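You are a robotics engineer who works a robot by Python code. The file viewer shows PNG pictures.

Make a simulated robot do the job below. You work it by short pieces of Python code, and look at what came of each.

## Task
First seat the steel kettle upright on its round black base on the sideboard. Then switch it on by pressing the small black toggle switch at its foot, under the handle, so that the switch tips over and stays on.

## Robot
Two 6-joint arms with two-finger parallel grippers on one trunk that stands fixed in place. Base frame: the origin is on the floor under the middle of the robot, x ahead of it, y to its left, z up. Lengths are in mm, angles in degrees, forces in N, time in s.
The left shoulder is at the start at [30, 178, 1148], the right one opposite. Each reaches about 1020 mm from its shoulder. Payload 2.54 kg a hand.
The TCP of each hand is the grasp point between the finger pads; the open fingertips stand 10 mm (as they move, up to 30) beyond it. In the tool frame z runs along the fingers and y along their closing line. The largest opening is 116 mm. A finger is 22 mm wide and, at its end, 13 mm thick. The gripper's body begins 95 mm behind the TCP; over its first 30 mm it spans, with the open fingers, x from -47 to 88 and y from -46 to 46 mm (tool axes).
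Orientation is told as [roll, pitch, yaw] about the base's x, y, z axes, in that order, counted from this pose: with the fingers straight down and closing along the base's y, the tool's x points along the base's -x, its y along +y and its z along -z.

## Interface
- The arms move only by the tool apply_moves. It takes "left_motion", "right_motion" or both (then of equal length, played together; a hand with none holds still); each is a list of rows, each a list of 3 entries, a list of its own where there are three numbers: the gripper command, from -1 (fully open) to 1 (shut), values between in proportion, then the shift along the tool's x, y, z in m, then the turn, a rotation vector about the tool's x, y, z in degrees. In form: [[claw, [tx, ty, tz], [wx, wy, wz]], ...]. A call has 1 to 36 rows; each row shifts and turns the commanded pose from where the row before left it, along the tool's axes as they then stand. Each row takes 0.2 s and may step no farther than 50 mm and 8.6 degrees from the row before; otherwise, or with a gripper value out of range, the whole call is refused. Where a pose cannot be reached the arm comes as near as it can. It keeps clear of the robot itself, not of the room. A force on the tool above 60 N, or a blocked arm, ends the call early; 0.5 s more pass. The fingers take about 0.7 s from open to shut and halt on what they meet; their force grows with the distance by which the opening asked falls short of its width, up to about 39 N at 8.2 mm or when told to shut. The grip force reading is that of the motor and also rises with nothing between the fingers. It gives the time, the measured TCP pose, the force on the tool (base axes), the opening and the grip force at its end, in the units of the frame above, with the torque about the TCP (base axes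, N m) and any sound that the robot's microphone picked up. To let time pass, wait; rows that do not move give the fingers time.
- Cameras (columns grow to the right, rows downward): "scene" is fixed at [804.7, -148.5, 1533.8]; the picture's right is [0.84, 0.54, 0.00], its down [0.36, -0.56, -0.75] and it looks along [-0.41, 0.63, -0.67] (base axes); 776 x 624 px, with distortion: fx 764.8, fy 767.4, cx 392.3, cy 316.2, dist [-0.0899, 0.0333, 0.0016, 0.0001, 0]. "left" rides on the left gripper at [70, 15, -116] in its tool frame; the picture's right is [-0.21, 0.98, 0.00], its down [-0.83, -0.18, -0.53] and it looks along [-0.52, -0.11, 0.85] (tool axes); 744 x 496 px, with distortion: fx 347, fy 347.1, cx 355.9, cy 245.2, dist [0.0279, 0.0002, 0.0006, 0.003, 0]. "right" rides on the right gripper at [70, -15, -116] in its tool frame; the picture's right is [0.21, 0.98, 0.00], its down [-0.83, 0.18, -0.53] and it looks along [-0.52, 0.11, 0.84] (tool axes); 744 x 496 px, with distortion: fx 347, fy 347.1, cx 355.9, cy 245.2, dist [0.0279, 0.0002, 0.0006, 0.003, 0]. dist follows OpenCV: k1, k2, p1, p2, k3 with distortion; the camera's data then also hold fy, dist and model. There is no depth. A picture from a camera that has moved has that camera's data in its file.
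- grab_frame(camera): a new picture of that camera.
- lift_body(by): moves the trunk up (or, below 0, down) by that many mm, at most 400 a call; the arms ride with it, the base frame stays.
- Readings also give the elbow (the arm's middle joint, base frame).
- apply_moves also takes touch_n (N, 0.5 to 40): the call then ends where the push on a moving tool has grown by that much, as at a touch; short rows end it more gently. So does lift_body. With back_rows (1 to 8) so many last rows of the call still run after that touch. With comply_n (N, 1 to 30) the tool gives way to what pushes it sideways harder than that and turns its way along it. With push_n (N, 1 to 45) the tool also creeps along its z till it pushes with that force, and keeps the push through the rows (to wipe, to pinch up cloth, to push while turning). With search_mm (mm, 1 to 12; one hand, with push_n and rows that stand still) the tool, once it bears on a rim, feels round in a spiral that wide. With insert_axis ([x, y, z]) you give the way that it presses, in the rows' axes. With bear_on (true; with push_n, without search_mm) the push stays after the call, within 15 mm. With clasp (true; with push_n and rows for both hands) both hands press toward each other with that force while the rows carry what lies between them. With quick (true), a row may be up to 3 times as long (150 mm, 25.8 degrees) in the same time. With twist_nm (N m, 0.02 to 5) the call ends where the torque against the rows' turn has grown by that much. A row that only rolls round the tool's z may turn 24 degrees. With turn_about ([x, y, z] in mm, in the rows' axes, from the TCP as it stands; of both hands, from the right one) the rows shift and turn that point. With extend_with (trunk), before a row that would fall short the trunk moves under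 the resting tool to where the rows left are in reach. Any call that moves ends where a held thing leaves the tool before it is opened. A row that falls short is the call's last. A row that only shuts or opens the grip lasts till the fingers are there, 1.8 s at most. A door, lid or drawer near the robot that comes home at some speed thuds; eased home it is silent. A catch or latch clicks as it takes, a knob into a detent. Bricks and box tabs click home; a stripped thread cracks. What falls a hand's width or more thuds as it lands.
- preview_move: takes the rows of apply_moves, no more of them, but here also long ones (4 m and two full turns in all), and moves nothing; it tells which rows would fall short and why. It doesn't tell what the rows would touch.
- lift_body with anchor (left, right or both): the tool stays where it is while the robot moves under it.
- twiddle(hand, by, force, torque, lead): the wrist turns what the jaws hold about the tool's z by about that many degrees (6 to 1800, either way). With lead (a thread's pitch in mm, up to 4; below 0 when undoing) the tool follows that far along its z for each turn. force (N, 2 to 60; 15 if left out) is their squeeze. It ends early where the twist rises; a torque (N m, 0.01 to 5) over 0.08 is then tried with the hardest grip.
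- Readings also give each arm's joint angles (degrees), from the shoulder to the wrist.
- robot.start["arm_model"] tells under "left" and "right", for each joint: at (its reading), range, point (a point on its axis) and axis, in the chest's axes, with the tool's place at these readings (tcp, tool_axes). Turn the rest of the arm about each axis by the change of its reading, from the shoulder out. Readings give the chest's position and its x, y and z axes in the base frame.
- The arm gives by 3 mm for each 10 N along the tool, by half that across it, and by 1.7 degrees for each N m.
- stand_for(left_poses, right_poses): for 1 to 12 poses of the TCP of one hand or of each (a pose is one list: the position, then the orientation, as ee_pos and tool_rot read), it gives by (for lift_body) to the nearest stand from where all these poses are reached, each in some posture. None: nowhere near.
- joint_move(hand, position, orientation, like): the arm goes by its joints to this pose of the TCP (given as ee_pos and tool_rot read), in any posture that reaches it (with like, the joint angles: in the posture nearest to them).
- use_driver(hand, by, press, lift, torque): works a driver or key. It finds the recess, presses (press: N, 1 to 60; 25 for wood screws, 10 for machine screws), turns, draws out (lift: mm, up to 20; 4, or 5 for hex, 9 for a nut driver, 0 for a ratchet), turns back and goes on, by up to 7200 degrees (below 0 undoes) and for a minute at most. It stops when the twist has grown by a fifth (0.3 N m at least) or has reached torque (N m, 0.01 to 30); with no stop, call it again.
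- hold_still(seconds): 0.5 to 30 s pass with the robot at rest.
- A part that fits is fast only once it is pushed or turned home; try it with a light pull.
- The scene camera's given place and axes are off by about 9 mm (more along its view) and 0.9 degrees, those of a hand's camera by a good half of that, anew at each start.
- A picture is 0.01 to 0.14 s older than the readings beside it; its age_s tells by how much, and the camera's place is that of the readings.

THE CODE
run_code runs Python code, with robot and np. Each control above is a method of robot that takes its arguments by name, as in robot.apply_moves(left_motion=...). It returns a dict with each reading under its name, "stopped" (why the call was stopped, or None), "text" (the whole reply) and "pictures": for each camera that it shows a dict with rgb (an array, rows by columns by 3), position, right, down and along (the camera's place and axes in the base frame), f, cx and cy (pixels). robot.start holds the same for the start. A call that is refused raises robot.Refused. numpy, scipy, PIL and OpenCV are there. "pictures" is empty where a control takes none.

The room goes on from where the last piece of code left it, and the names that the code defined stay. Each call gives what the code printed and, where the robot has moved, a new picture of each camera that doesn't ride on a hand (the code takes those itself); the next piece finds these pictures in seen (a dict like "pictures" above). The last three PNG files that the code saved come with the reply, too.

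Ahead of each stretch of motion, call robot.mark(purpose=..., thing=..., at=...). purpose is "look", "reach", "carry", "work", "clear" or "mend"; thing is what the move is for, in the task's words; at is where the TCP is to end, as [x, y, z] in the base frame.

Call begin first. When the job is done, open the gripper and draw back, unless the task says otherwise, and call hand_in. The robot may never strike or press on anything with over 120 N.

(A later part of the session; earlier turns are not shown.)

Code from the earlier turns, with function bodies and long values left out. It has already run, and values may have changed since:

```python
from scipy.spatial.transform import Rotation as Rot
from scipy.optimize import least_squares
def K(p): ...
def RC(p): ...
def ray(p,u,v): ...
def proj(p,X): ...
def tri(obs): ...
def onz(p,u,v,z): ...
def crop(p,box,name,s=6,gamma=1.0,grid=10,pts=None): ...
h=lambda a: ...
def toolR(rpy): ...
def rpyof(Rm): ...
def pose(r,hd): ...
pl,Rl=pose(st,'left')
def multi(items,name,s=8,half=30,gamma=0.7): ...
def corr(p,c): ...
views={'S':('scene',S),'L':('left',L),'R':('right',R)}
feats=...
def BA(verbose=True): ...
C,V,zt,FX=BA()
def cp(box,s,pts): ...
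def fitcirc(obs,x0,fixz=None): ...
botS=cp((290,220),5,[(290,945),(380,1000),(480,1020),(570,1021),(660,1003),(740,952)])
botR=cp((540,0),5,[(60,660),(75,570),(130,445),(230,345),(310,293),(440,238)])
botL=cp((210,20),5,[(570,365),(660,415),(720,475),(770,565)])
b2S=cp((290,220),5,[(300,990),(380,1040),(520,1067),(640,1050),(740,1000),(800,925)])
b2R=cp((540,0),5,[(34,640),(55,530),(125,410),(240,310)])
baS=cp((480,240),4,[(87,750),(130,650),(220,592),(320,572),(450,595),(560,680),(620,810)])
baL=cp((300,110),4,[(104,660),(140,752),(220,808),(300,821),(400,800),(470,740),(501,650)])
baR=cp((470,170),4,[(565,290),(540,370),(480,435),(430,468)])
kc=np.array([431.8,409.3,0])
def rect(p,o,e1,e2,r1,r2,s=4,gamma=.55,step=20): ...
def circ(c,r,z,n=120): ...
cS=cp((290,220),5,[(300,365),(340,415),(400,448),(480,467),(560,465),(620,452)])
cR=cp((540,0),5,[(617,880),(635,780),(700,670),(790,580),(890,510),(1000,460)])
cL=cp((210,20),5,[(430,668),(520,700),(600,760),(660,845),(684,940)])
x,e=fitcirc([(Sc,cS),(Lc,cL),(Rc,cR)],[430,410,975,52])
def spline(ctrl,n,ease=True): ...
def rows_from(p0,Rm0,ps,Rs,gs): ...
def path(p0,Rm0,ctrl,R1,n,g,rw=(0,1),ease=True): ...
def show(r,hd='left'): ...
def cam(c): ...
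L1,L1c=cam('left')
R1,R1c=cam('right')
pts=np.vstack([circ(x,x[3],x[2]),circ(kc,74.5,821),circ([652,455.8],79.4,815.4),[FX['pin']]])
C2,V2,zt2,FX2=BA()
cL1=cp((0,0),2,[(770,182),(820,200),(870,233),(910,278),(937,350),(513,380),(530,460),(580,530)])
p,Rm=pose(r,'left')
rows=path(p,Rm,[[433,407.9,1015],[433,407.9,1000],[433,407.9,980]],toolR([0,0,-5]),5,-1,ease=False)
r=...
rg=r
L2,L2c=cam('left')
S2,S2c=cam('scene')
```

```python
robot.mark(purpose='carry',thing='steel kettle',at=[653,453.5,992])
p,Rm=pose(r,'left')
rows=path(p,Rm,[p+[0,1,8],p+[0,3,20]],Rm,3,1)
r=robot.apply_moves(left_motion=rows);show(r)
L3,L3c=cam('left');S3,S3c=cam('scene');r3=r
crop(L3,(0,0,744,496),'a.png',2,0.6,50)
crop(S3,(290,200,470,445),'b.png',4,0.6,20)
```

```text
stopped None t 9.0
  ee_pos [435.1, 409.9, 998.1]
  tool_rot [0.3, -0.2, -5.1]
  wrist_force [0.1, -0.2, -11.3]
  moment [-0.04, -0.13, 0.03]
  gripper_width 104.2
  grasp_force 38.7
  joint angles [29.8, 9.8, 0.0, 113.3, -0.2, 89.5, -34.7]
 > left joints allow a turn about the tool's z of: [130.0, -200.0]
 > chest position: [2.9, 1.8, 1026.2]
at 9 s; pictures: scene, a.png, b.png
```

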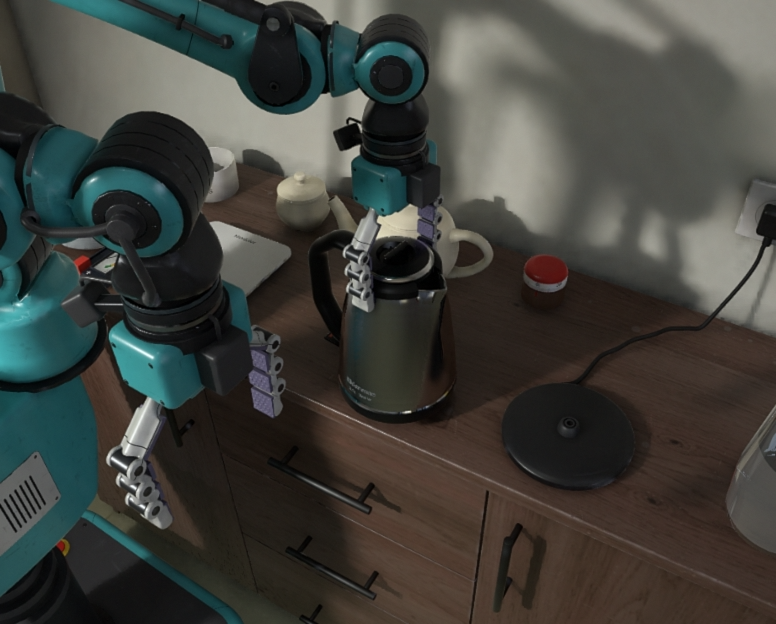

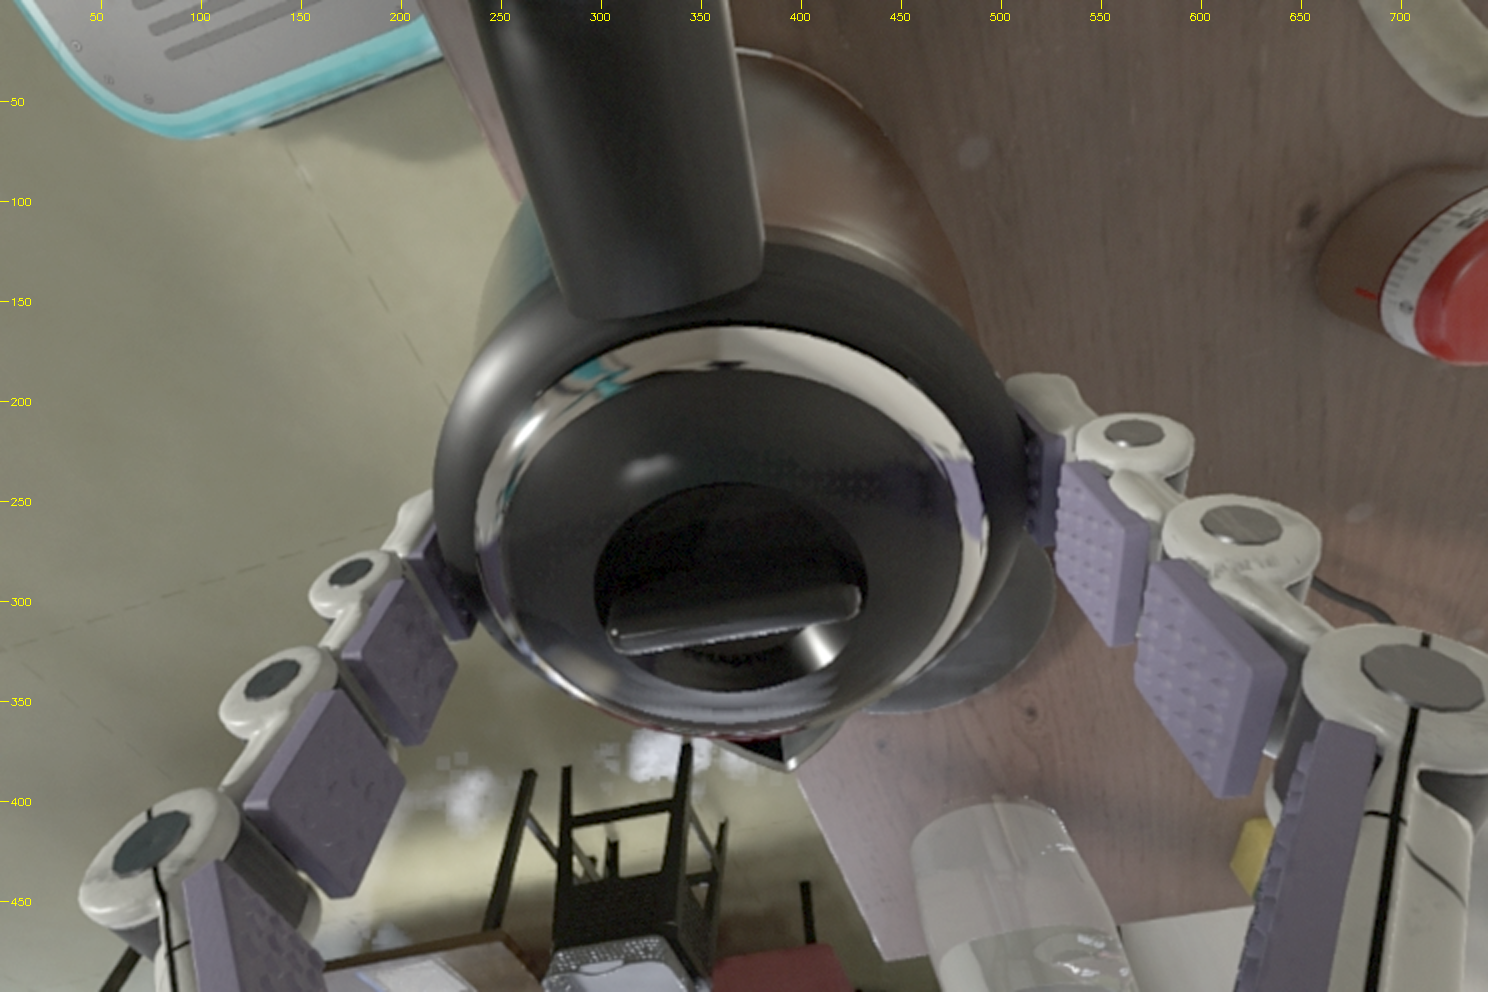

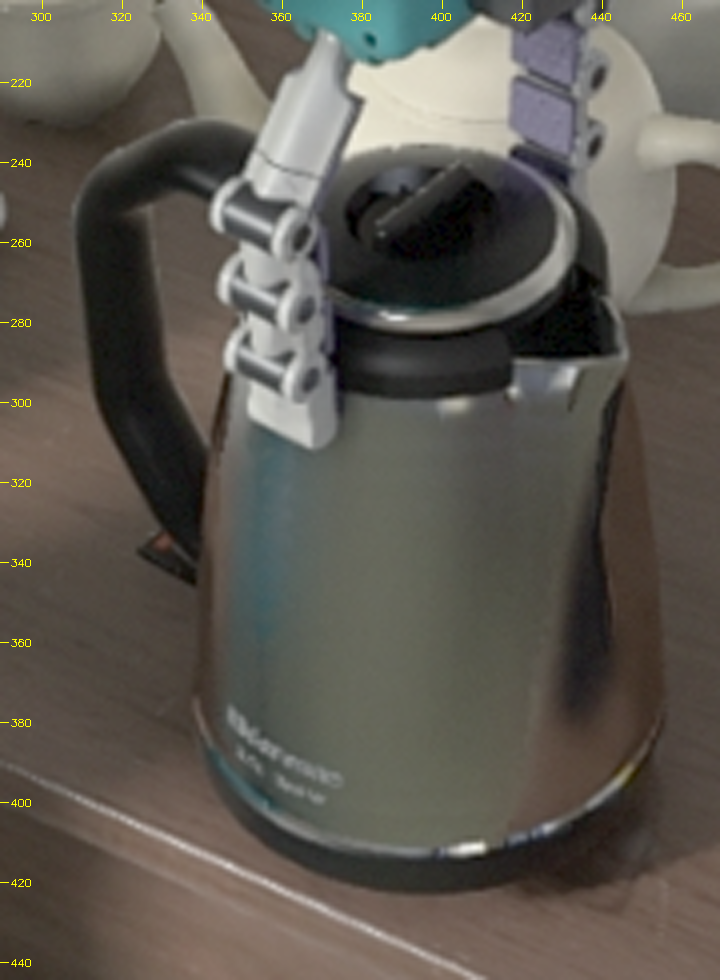

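```python
pg,Rg=pose(rg,'left')
Rz=lambda a:Rot.from_euler('z',a,degrees=True).as_matrix()
Rp=Rz(20)@Rg
p,Rm=pose(r,'left')
rows=path(p,Rm,[p+[12,8,32],[540,438,1036],[640,451,1034],[653,452.6,1017]],Rp,12,1)
print(robot.preview_move(left_motion=rows)['text'])
r=robot.apply_moves(left_motion=rows);show(r)
L4,L4c=cam('left');S4,S4c=cam('scene');R4,R4c=cam('right');r4=r
crop(L4,(0,0,744,496),'a.png',2,0.6,50)
crop(S4,(440,240,680,510),'b.png',4,0.55,20)
crop(R4,(500,150,744,420),'c.png',4,0.55,20)
```

```text
every row is in reach
stopped None t 11.9
  ee_pos [649.9, 454.5, 1017.9]
  tool_rot [0.3, 0.5, 15.2]
  wrist_force [0.5, 0.9, -9.9]
  moment [-0.04, 0.11, -0.01]
  gripper_width 104.0
  grasp_force 37.0
  joint angles [23.9, 44.6, 0.0, 91.9, -0.4, 90.2, -8.6]
 > left joints allow a turn about the tool's z of: [160.0, -180.0]
 > chest position: [3.5, 2.1, 1025.5]
at 12 s; pictures: scene, a.png, b.png, c.png
```

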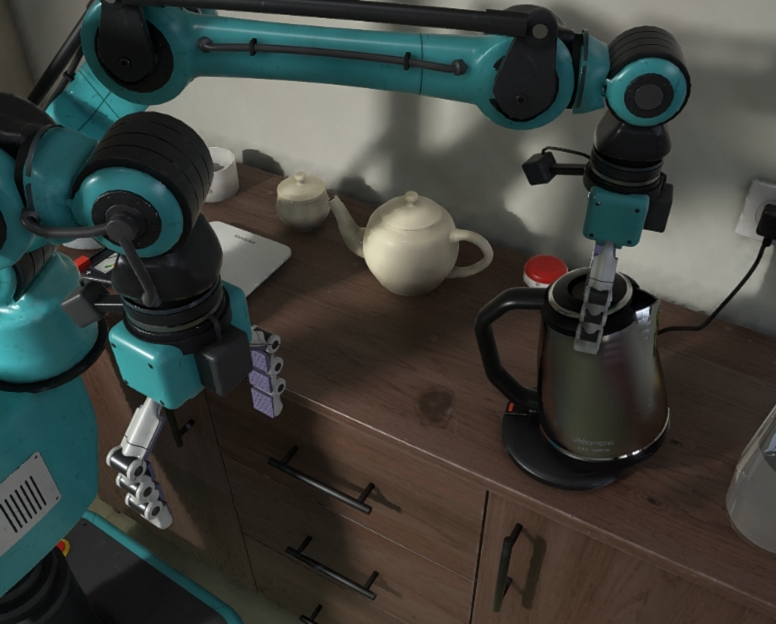

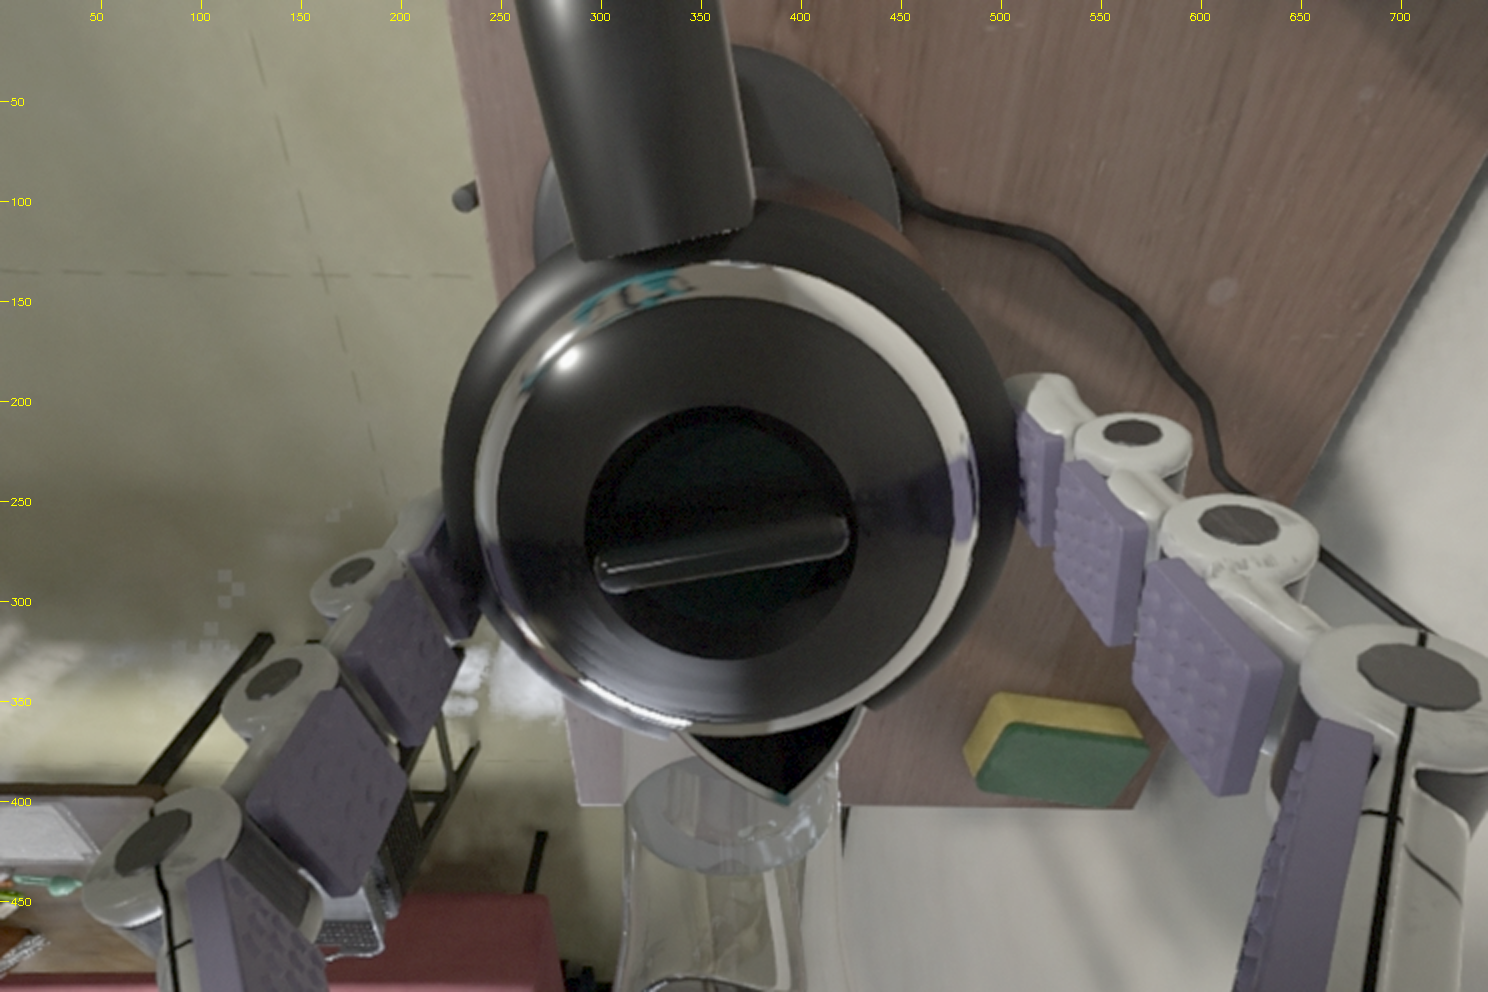

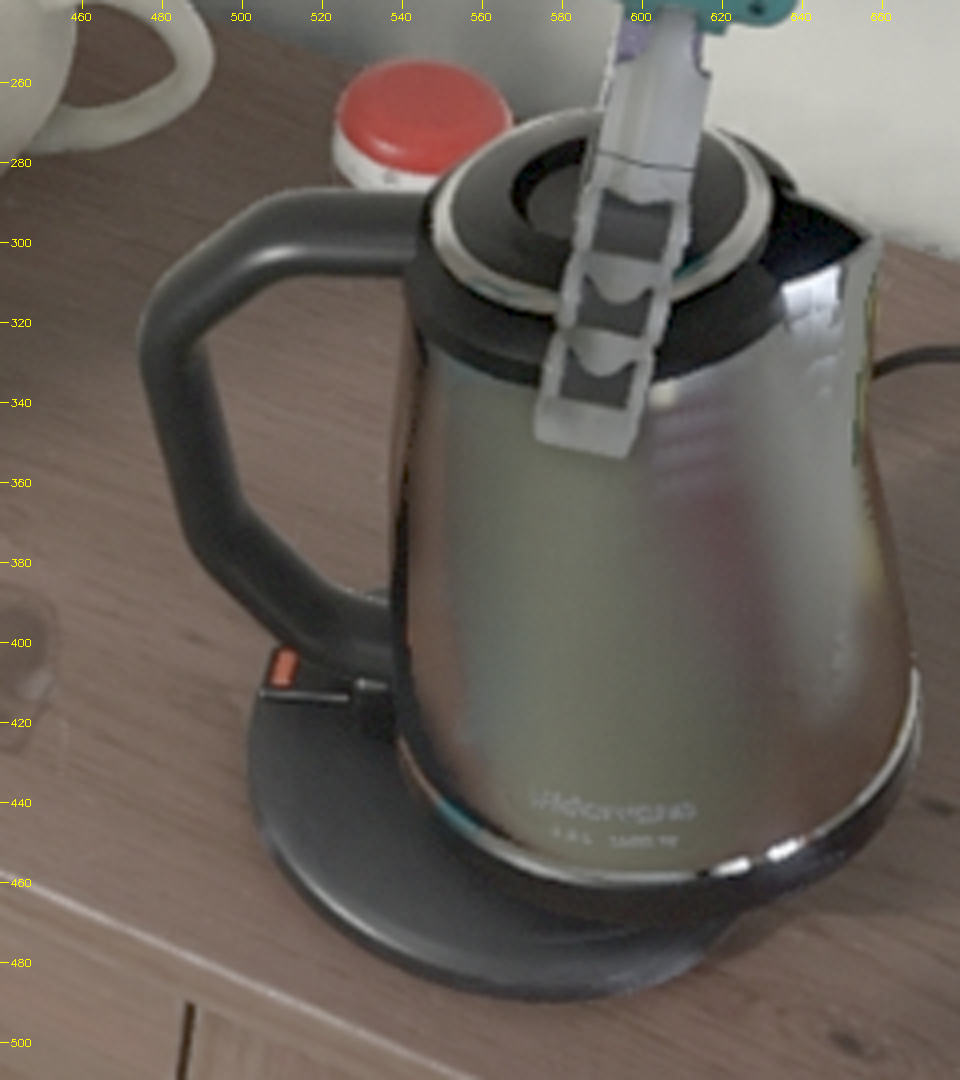

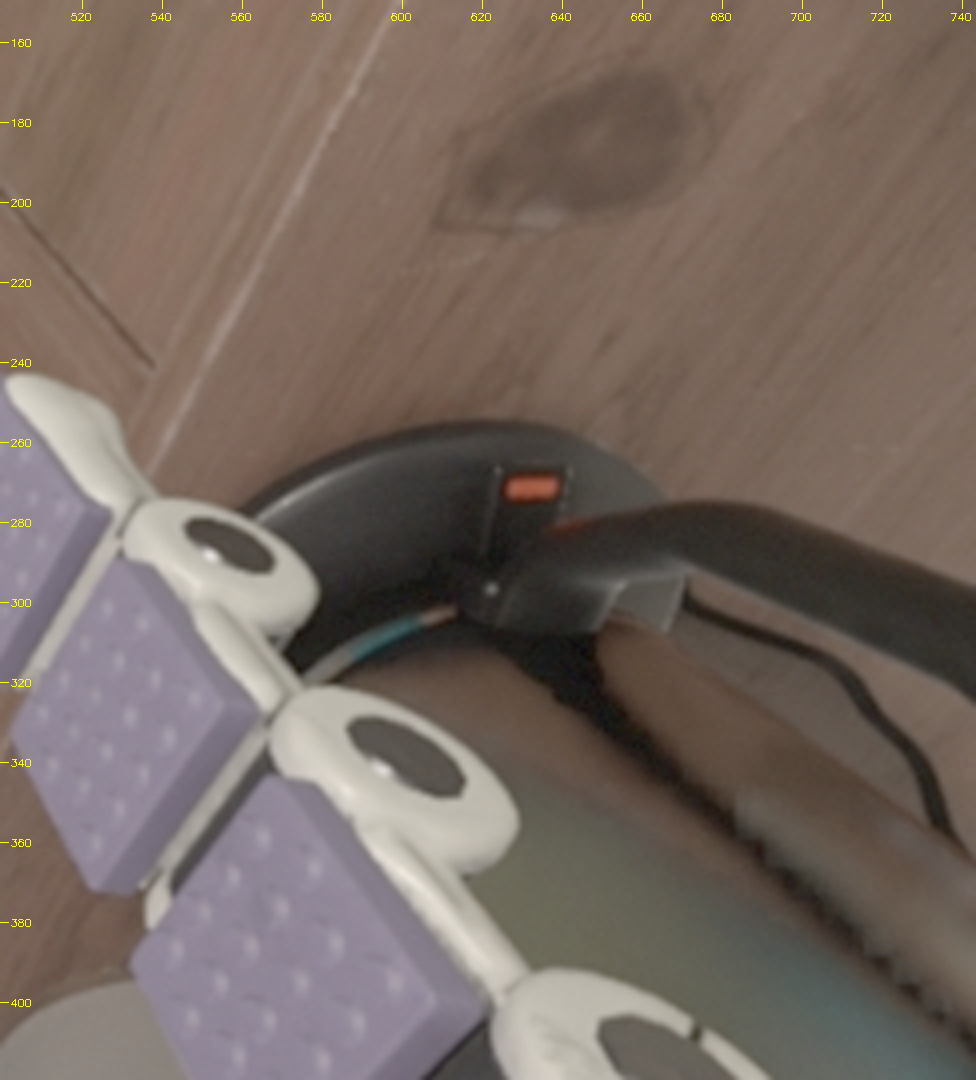

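```python
g=robot.grab_frame(camera='left');print(g['text'])
L5,L5c=cam('left');S5,S5c=cam('scene');R5,R5c=cam('right')
crop(L5,(0,0,744,496),'a.png',2,0.6,50)
crop(S5,(440,240,680,510),'b.png',4,0.55,20)
crop(R5,(500,150,744,420),'c.png',4,0.55,20)
```

```text
taken
at 12 s; pictures: a.png, b.png, c.png
```

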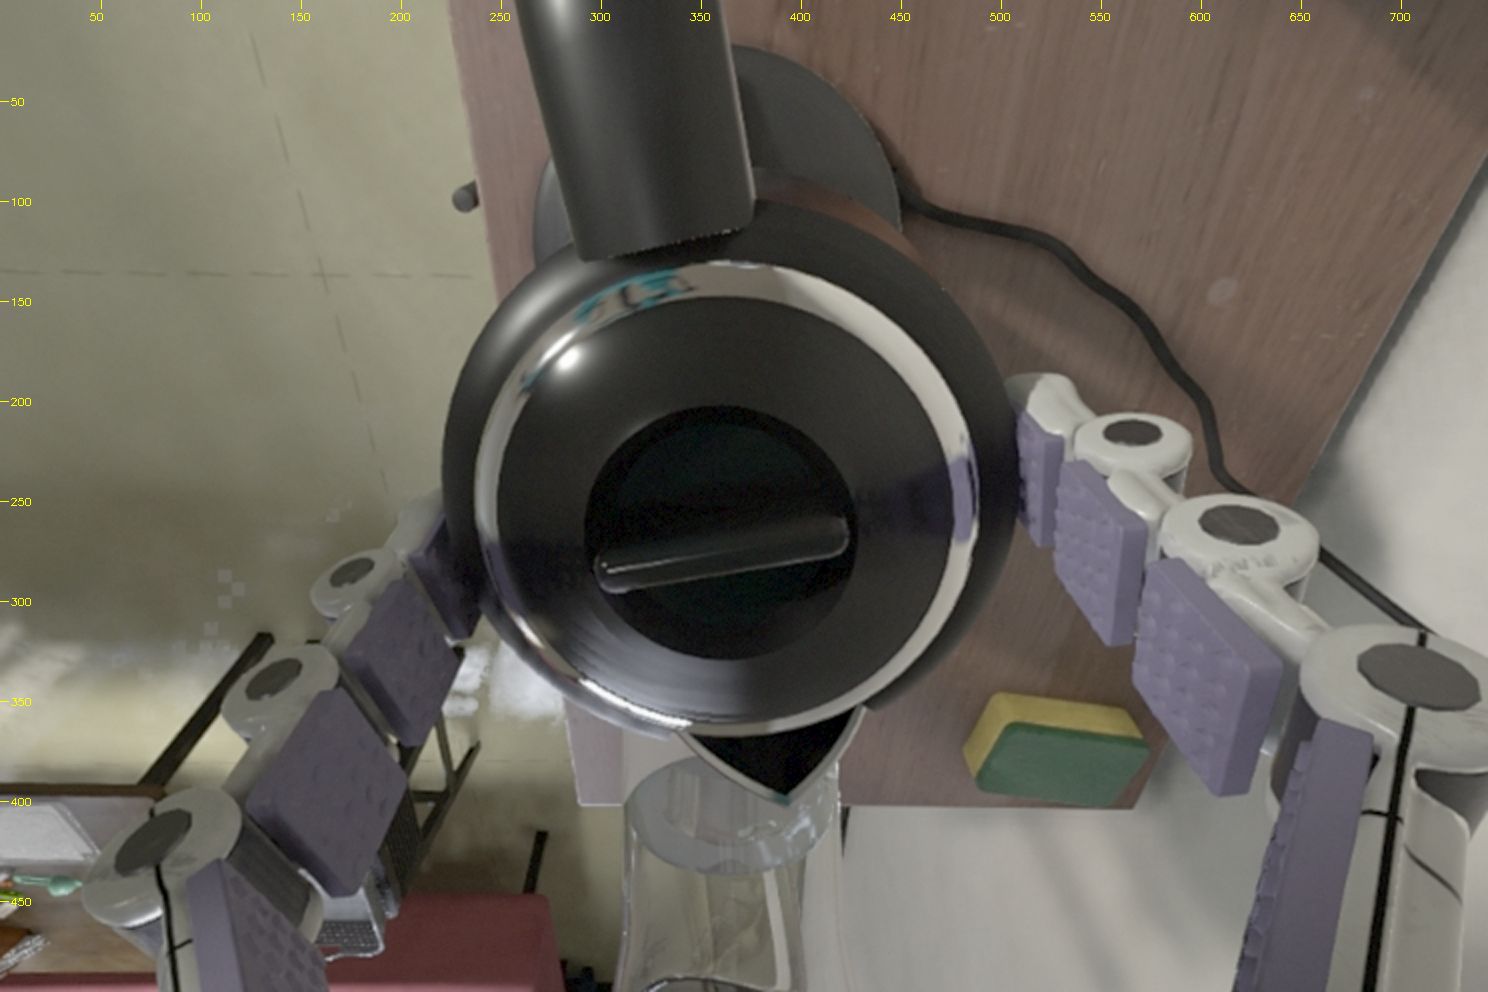

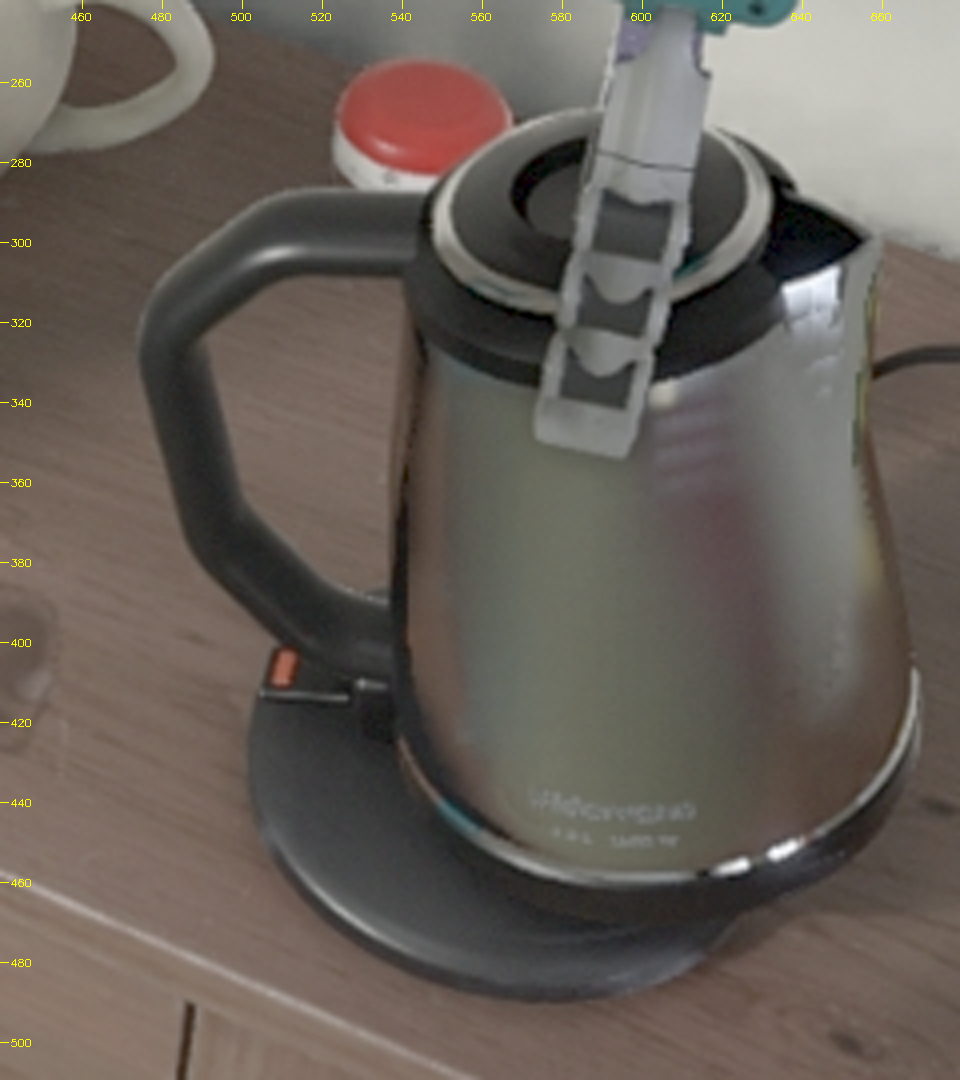

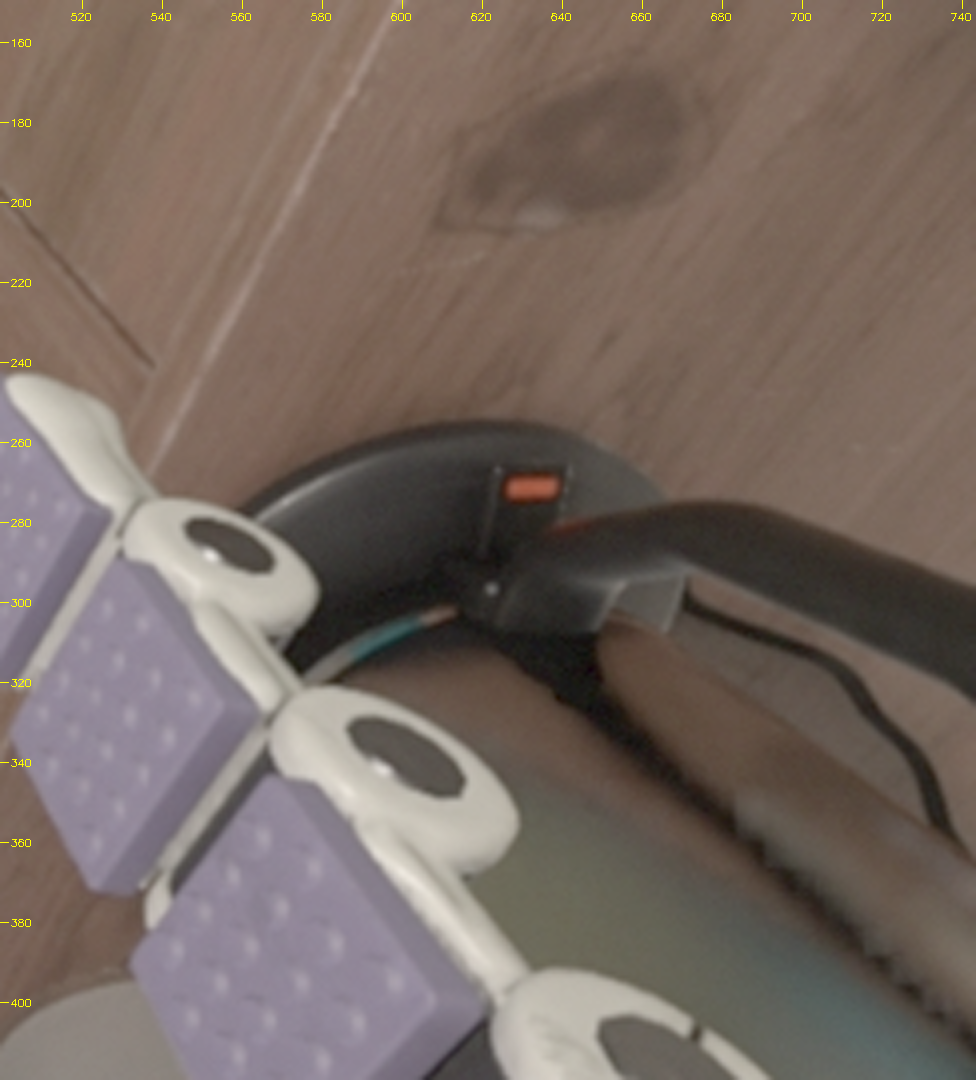

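```python
crop(L2,(200,100,530,420),'a.png',4,0.5,20)
crop(L5,(200,100,530,420),'b.png',4,0.5,20)
crop(L5,(240,0,480,160),'c.png',5,0.5,20)
```

```text
at 12 s; pictures: a.png, b.png, c.png
```

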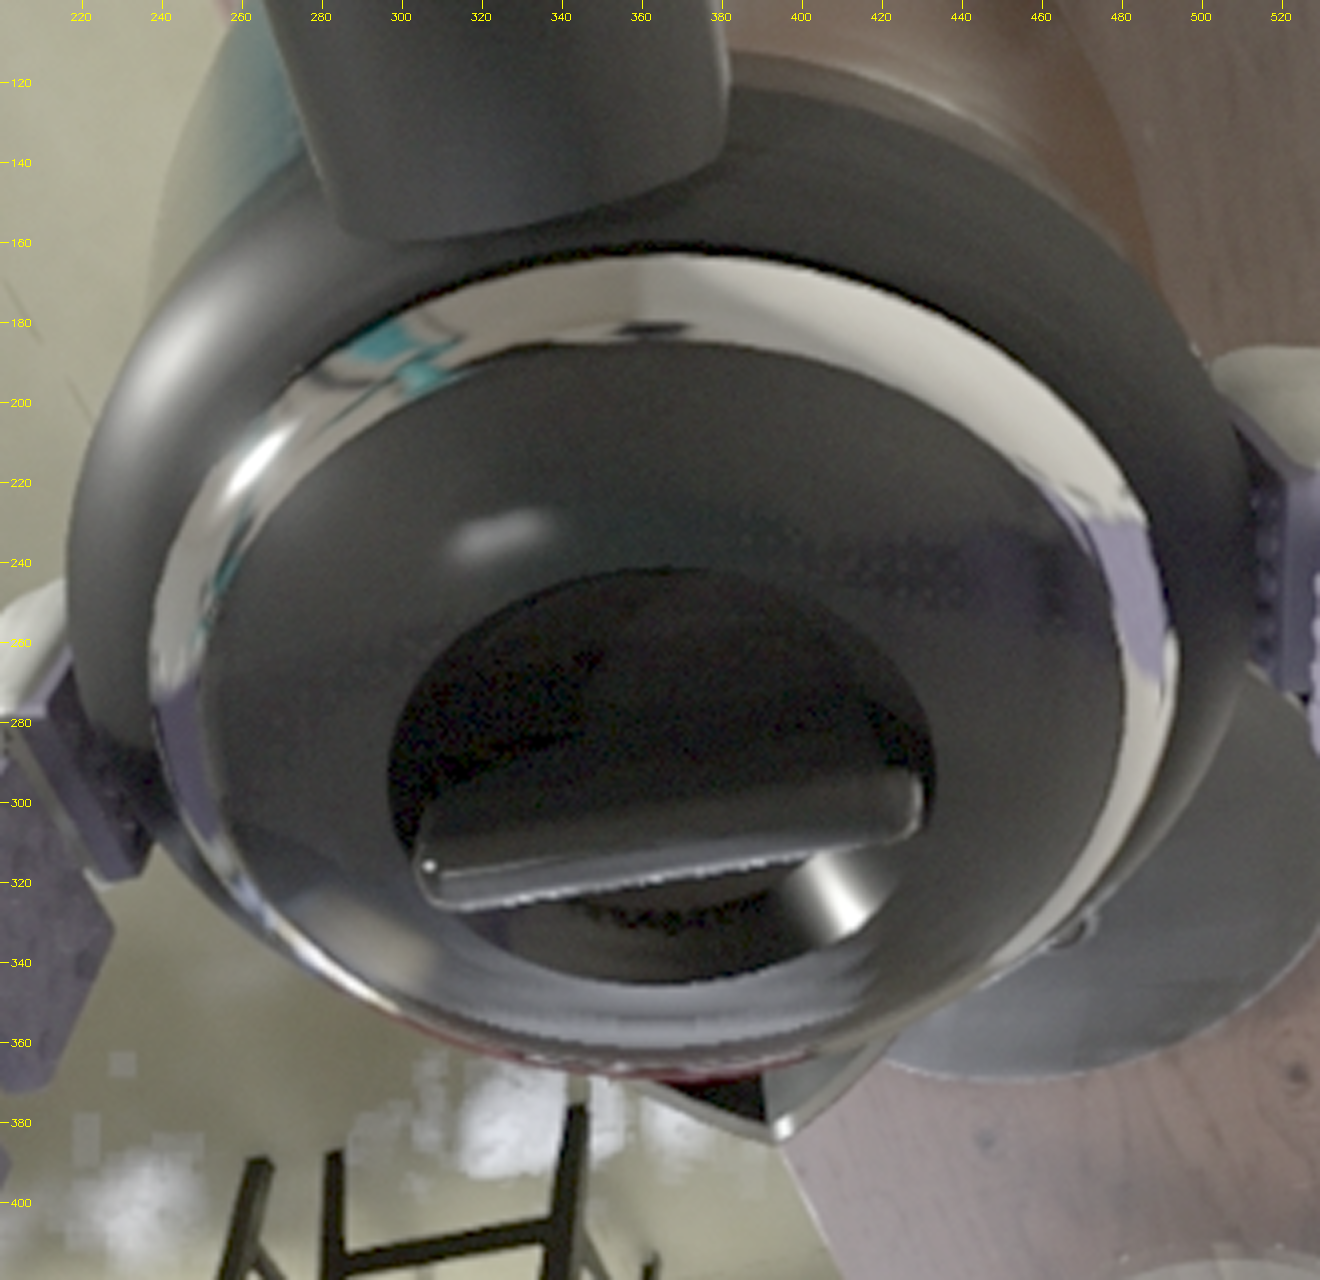

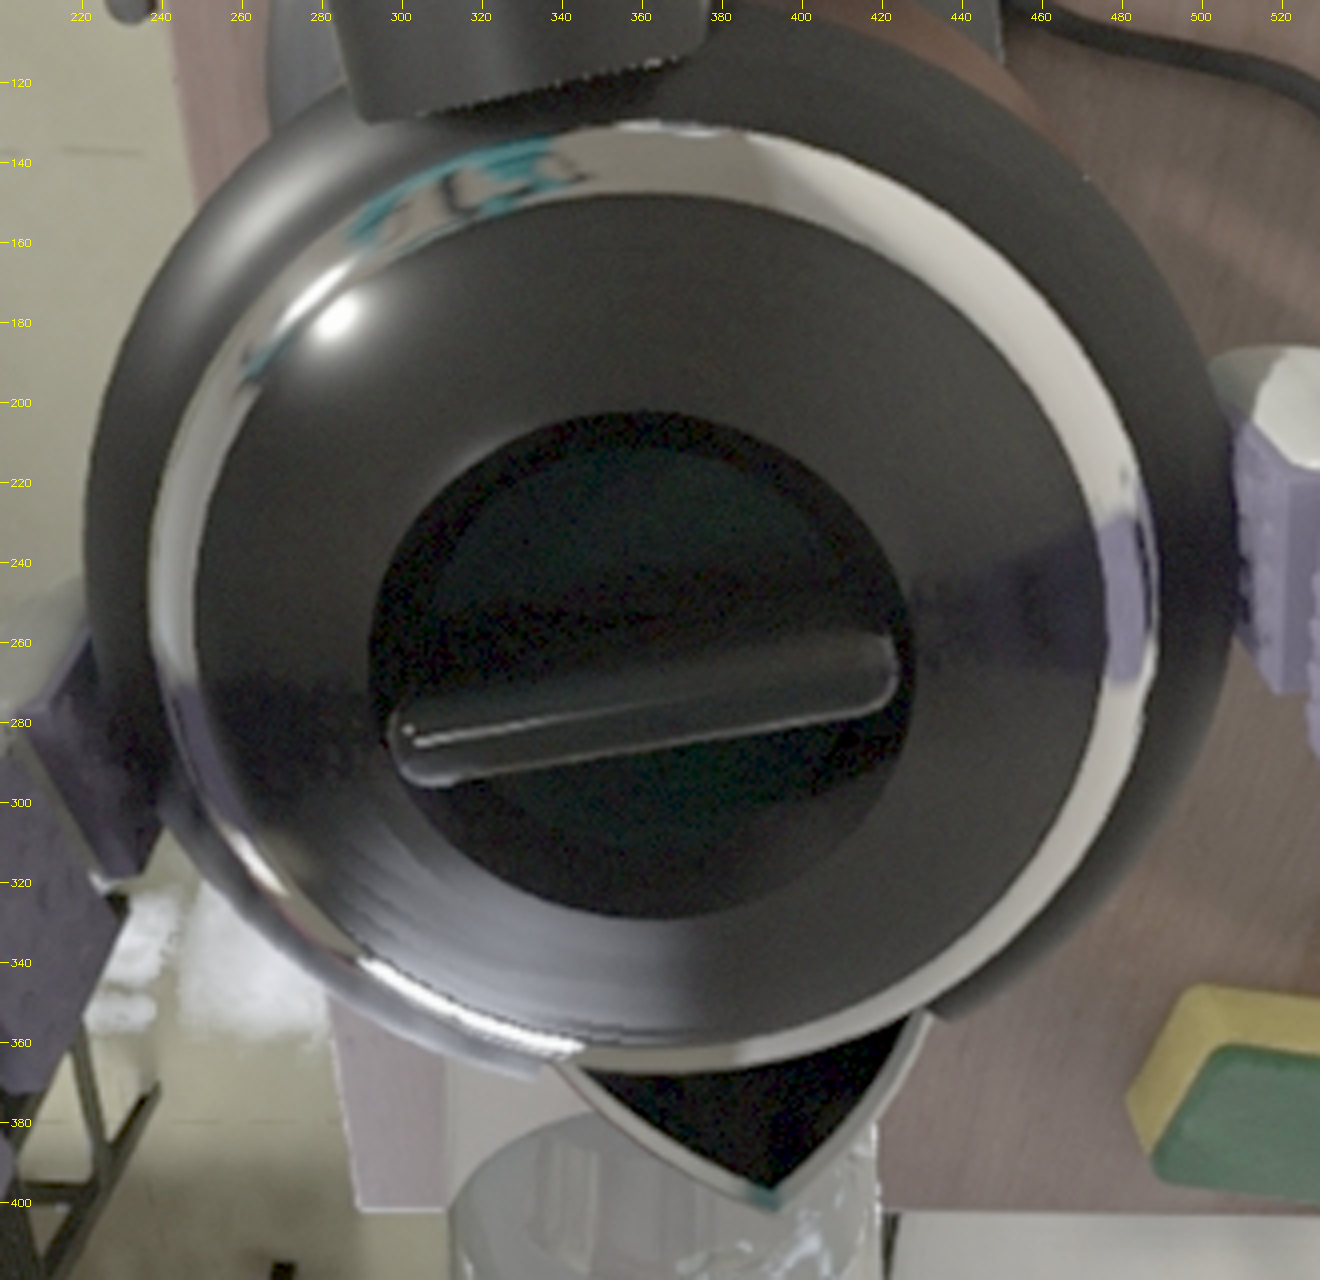

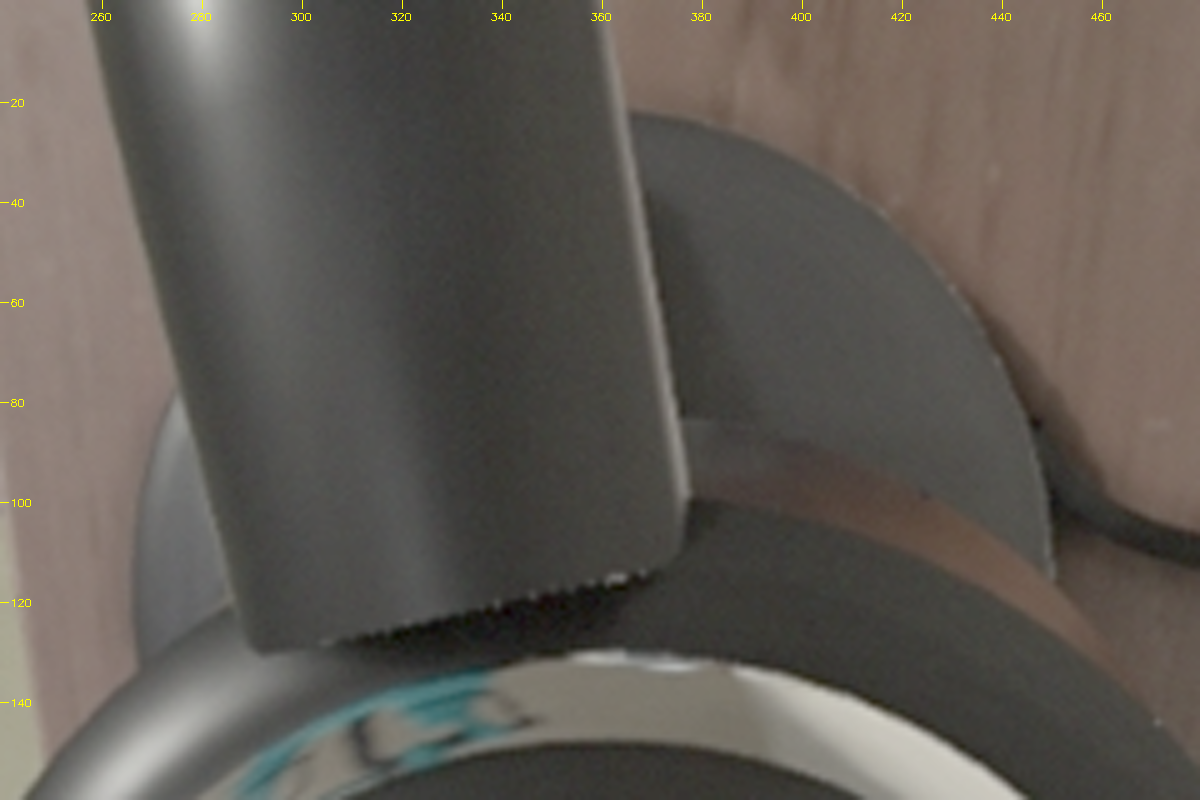

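```python
Sc,Lc,Rc,L1c=V2['S'],V2['L'],V2['R'],V2['L1']
b=(200,100);bs=(440,240)
obs0=[('hole',L2c,cp(b,4,[(387,775),(430,665),(530,592),(660,567),(790,592),(895,670),(937,780),(800,955),(660,985),(520,955)])),
('inner',L2c,cp(b,4,[(660,340),(800,352),(950,412),(1060,510),(1124,700),(1090,850),(200,690),(240,555),(350,435)])),
('hole',L1c,cp((240,60),4,[(300,640),(360,520),(490,475),(620,520),(683,645),(620,770),(490,811),(370,777)])),
('inner',L1c,cp((240,60),4,[(166,600),(240,405),(490,310),(700,378),(818,590),(760,770)])),
('hole',Lc,cp((210,20),5,[(235,1005),(275,925),(355,898),(455,940),(497,1020),(385,1123)])),
('hole',Sc,cp((290,220),5,[(423,232),(520,294),(616,232),(450,275),(590,275)])),
('inner',Sc,cp((290,220),5,[(356,255),(420,332),(520,354),(620,336),(686,258)])),
('inner',Rc,cp((540,0),5,[(805,870),(840,760),(930,660),(850,965),(940,994)])),
('col',Sc,cS),('col',Lc,cL),('col',Rc,cR),('col',L2c,cp(b,4,[(740,86),(860,105),(980,160),(1100,245)])),
('bot',Sc,botS),('bot',Lc,botL),('bot',Rc,botR),('bot',L2c,cp((0,0),2,[(745,48),(790,58),(830,80)])),
('foot',Sc,b2S),('foot',Rc,b2R)]
obs5=[('hole',L5c,cp(b,4,[(368,660),(410,525),(520,435),(640,410),(770,437),(875,530),(917,665),(860,820),(650,920),(500,880),(410,795)])),
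('inner',L5c,cp(b,4,[(194,600),(250,410),(420,248),(640,193),(820,222),(990,340),(1085,490),(1110,650),(1060,825),(930,965),(780,1035),(650,1048)])),
('inner',S5c,cp(bs,4,[(452,210),(480,262),(550,290),(720,235),(748,175),(490,145)])),
('col',S5c,cp(bs,4,[(430,342),(480,372),(535,386),(660,379),(720,355),(770,320)])),
('col',L5c,cp((240,0),5,[(700,498),(850,528),(1000,595),(1100,675)])),
('bot',S5c,cp(bs,4,[(410,770),(470,832),(560,872),(650,880),(735,867),(800,843),(880,780)])),
('bot',R5c,cp((500,150),4,[(315,672),(370,640),(440,612)])),
('foot',S5c,cp(bs,4,[(750,908),(820,874),(880,825)]))]
pt0=[('sp',Sc,(443.5,302)),('sp',Lc,(302.7,274.5)),('sp',Rc,(675.5,220)),('sp',L2c,cp(b,4,[(782,1142)])[0]),('sw',Sc,(323,346.5)),('sw',Rc,(679,3))]
pt5=[('sp',S5c,cp(bs,4,[(880,238)])[0]),('sp',L5c,cp(b,4,[(776,1212)])[0]),('sw',S5c,cp(bs,4,[(261,694)])[0]),('sw',R5c,cp((500,150),4,[(497,466)])[0])]
cn=['hole','inner','col','bot','foot'];pn=['sp','sw']
def cres(obs,o,Rk,G,wt={'col':.6,'foot':.4}):
    r=[]
    for n,p,pts in obs:
        rad,z=G[n];c=o+Rk[:,2]*z
        for u,v in pts:
            a,d=ray(p,u,v);X=a+d*((c-a)@Rk[:,2])/(d@Rk[:,2])
            r.append((np.linalg.norm(X-c)-rad)*wt.get(n,1))
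    return r
def pres(obs,o,Rk,Q):
    r=[]
    for n,p,uv in obs:
        a,d=ray(p,*uv);r+=list(np.cross(o+Rk@Q[n]-a,d))
    return r
def un(x):
    return dict(zip(cn,x[:10].reshape(-1,2))),dict(zip(pn,x[10:16].reshape(-1,3))),np.r_[x[16:18],802.3],Rz(-5),x[18:21],Rot.from_euler('xyz',x[21:24],degrees=True).as_matrix()
def f(x):
    G,Q,o0,Rk0,o5,Rk5=un(x)
    return np.array(cres(obs0,o0,Rk0,G)+cres(obs5,o5,Rk5,G)+pres(pt0,o0,Rk0,Q)+pres(pt5,o5,Rk5,Q))
s=least_squares(f,[22,204,37,200,52,178,74.5,18,74,3,69,0,185,-117,-9,15,432.5,408,695,465,842,0,-15,15],loss='soft_l1')
G,Q,o0,Rk0,o5,Rk5=un(s.x);print(G,Q,o0,o5,s.x[21:],np.sqrt(np.mean(s.fun**2)),np.abs(s.fun).max())
p5,Rm5=pose(r4,'left')
print('tcp in kettle 0',Rk0.T@(pg-o0),'now',Rk5.T@(p5-o5))
print('pin in kettle',Rk5.T@(FX2['pin']-o5),'lowest',o5+Rk5@[-72,0,0])
baL5=cp((240,0),5,[(640,112),(750,135),(860,192),(960,295),(1030,430),(1055,560),(175,392),(140,500),(133,600)])
print('base',fitcirc([(Sc,baS),(Lc,baL),(Rc,baR)],[650,455,820,80]),fitcirc([(Sc,baS),(Lc,baL),(Rc,baR),(L5c,baL5)],[650,455,820,80]),fitcirc([(L5c,baL5)],[650,455,820,80],814))
```

```text
{'hole': array([ 21.9 , 202.13]), 'inner': array([ 37.79, 197.8 ]), 'col': array([ 52.74, 178.5 ]), 'bot': array([75.06, 18.27]), 'foot': array([74.15,  0.13])} {'sp': array([ 69.2 ,   0.43, 184.15]), 'sw': array([-116.05,   -8.8 ,   13.79])} [432.59 407.85 802.3 ] [689.05 466.58 842.3 ] [  0.22 -14.47  15.03] 0.6170379521294013 2.2081834833150396
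tcp in kettle 0 [ -0.1   -1.06 178.4 ] now [  4.24  -0.82 180.27]
pin in kettle [-40.41  -3.32  -4.26] lowest [621.72 448.51 824.31]
base (array([653.81, 454.25, 813.5 ,  79.74]), np.float64(2.25829098373228)) (array([653.23, 454.03, 812.19,  81.16]), np.float64(2.8250642222555484)) (array([651.29, 453.4 , 820.  ,  80.73]), np.float64(0.25135993735042916))
at 12 s; pictures: none, as the robot has not moved
```

```python
bc=np.array([652.7,453.7])
tk=Rk5.T@(p5-o5);Rtk=Rk5.T@Rm5
Rk6=Rz(15);R6=Rk6@Rtk
def tcp_for(zb): return np.r_[bc,zb]+Rk6@tk
print(tcp_for(838),rpyof(R6))
rows=path(p5,Rm5,[tcp_for(838)],R6,10,1)
print(robot.preview_move(left_motion=rows)['text'])
print(robot.preview_move(left_motion=rows_from(p5,Rm5,[tcp_for(815)],[R6],1))['text'])
print(robot.stand_for(left_poses=[list(tcp_for(838))+list(rpyof(R6)),list(tcp_for(815)-R6[:,2]*50)+list(rpyof(R6))])['text'])
```

```text
[ 657.    454.01 1018.27] [ 0.11 14.97 15.12]
every row is in reach
every row is in reach
by: None
at 12 s; pictures: scene
```

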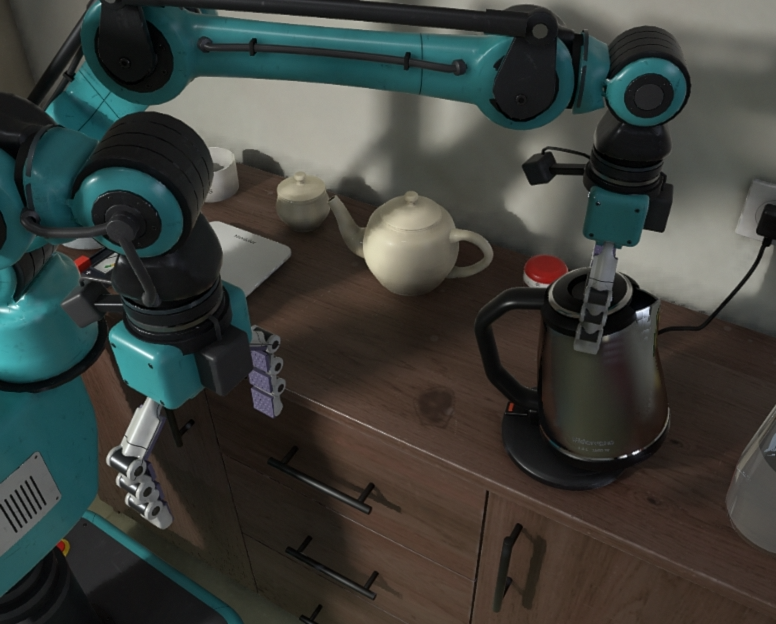

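```python
robot.mark(purpose='mend',thing='steel kettle',at=[643,450,1016])
Rk6=Rot.from_euler('xyz',[0,-4.3,15],degrees=True).as_matrix();R6=Rk6@Rtk
tgt=tcp_for(836);print(tgt,rpyof(R6))
rows=path(p5,Rm5,[(p5+tgt)/2+[0,0,5],tgt],R6,9,1)
r=robot.apply_moves(left_motion=rows);show(r)
def overlay(r,Rtk,tk):
    p,Rm=pose(r,'left');Rk=Rm@Rtk.T;o=p-Rk@tk
    print('kettle',o,Rot.from_matrix(Rk).as_euler('xyz',degrees=True))
    pts=np.vstack([circ([0,0],*G[n],70) for n in cn]+[Q['sp'],Q['sw']])@Rk.T+o
    (a,ac),(b_,bc_),(c,cc)=cam('left'),cam('scene'),cam('right')
    crop(a,(180,0,560,420),'a.png',3,0.55,20,pts=proj(ac,pts))
    crop(b_,(440,240,680,510),'b.png',4,0.55,20,pts=proj(bc_,pts))
    crop(c,(500,150,744,420),'c.png',4,0.55,20,pts=proj(cc,pts))
    return ac,bc_,cc
L6c,S6c,R6c=overlay(r,Rtk,tk);r6=r
```

```text
[ 643.94  450.51 1016.08] [ 0.1  10.67 15.12]
stopped None t 14.0
  ee_pos [646.0, 448.4, 1016.7]
  tool_rot [0.2, 10.5, 15.2]
  wrist_force [0.9, -0.6, -8.9]
  moment [-0.1, 0.0, 0.02]
  gripper_width 104.0
  grasp_force 35.8
  joint angles [23.1, 53.7, 0.0, 85.5, -1.7, 100.0, -8.1]
 > left joints allow a turn about the tool's z of: [160.0, -180.0]
 > chest position: [3.7, 2.1, 1025.5]
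kettle [655.2  452.03 836.65] [ 0.09 -4.47 15.06]
at 14 s; pictures: scene, a.png, b.png, c.png
```

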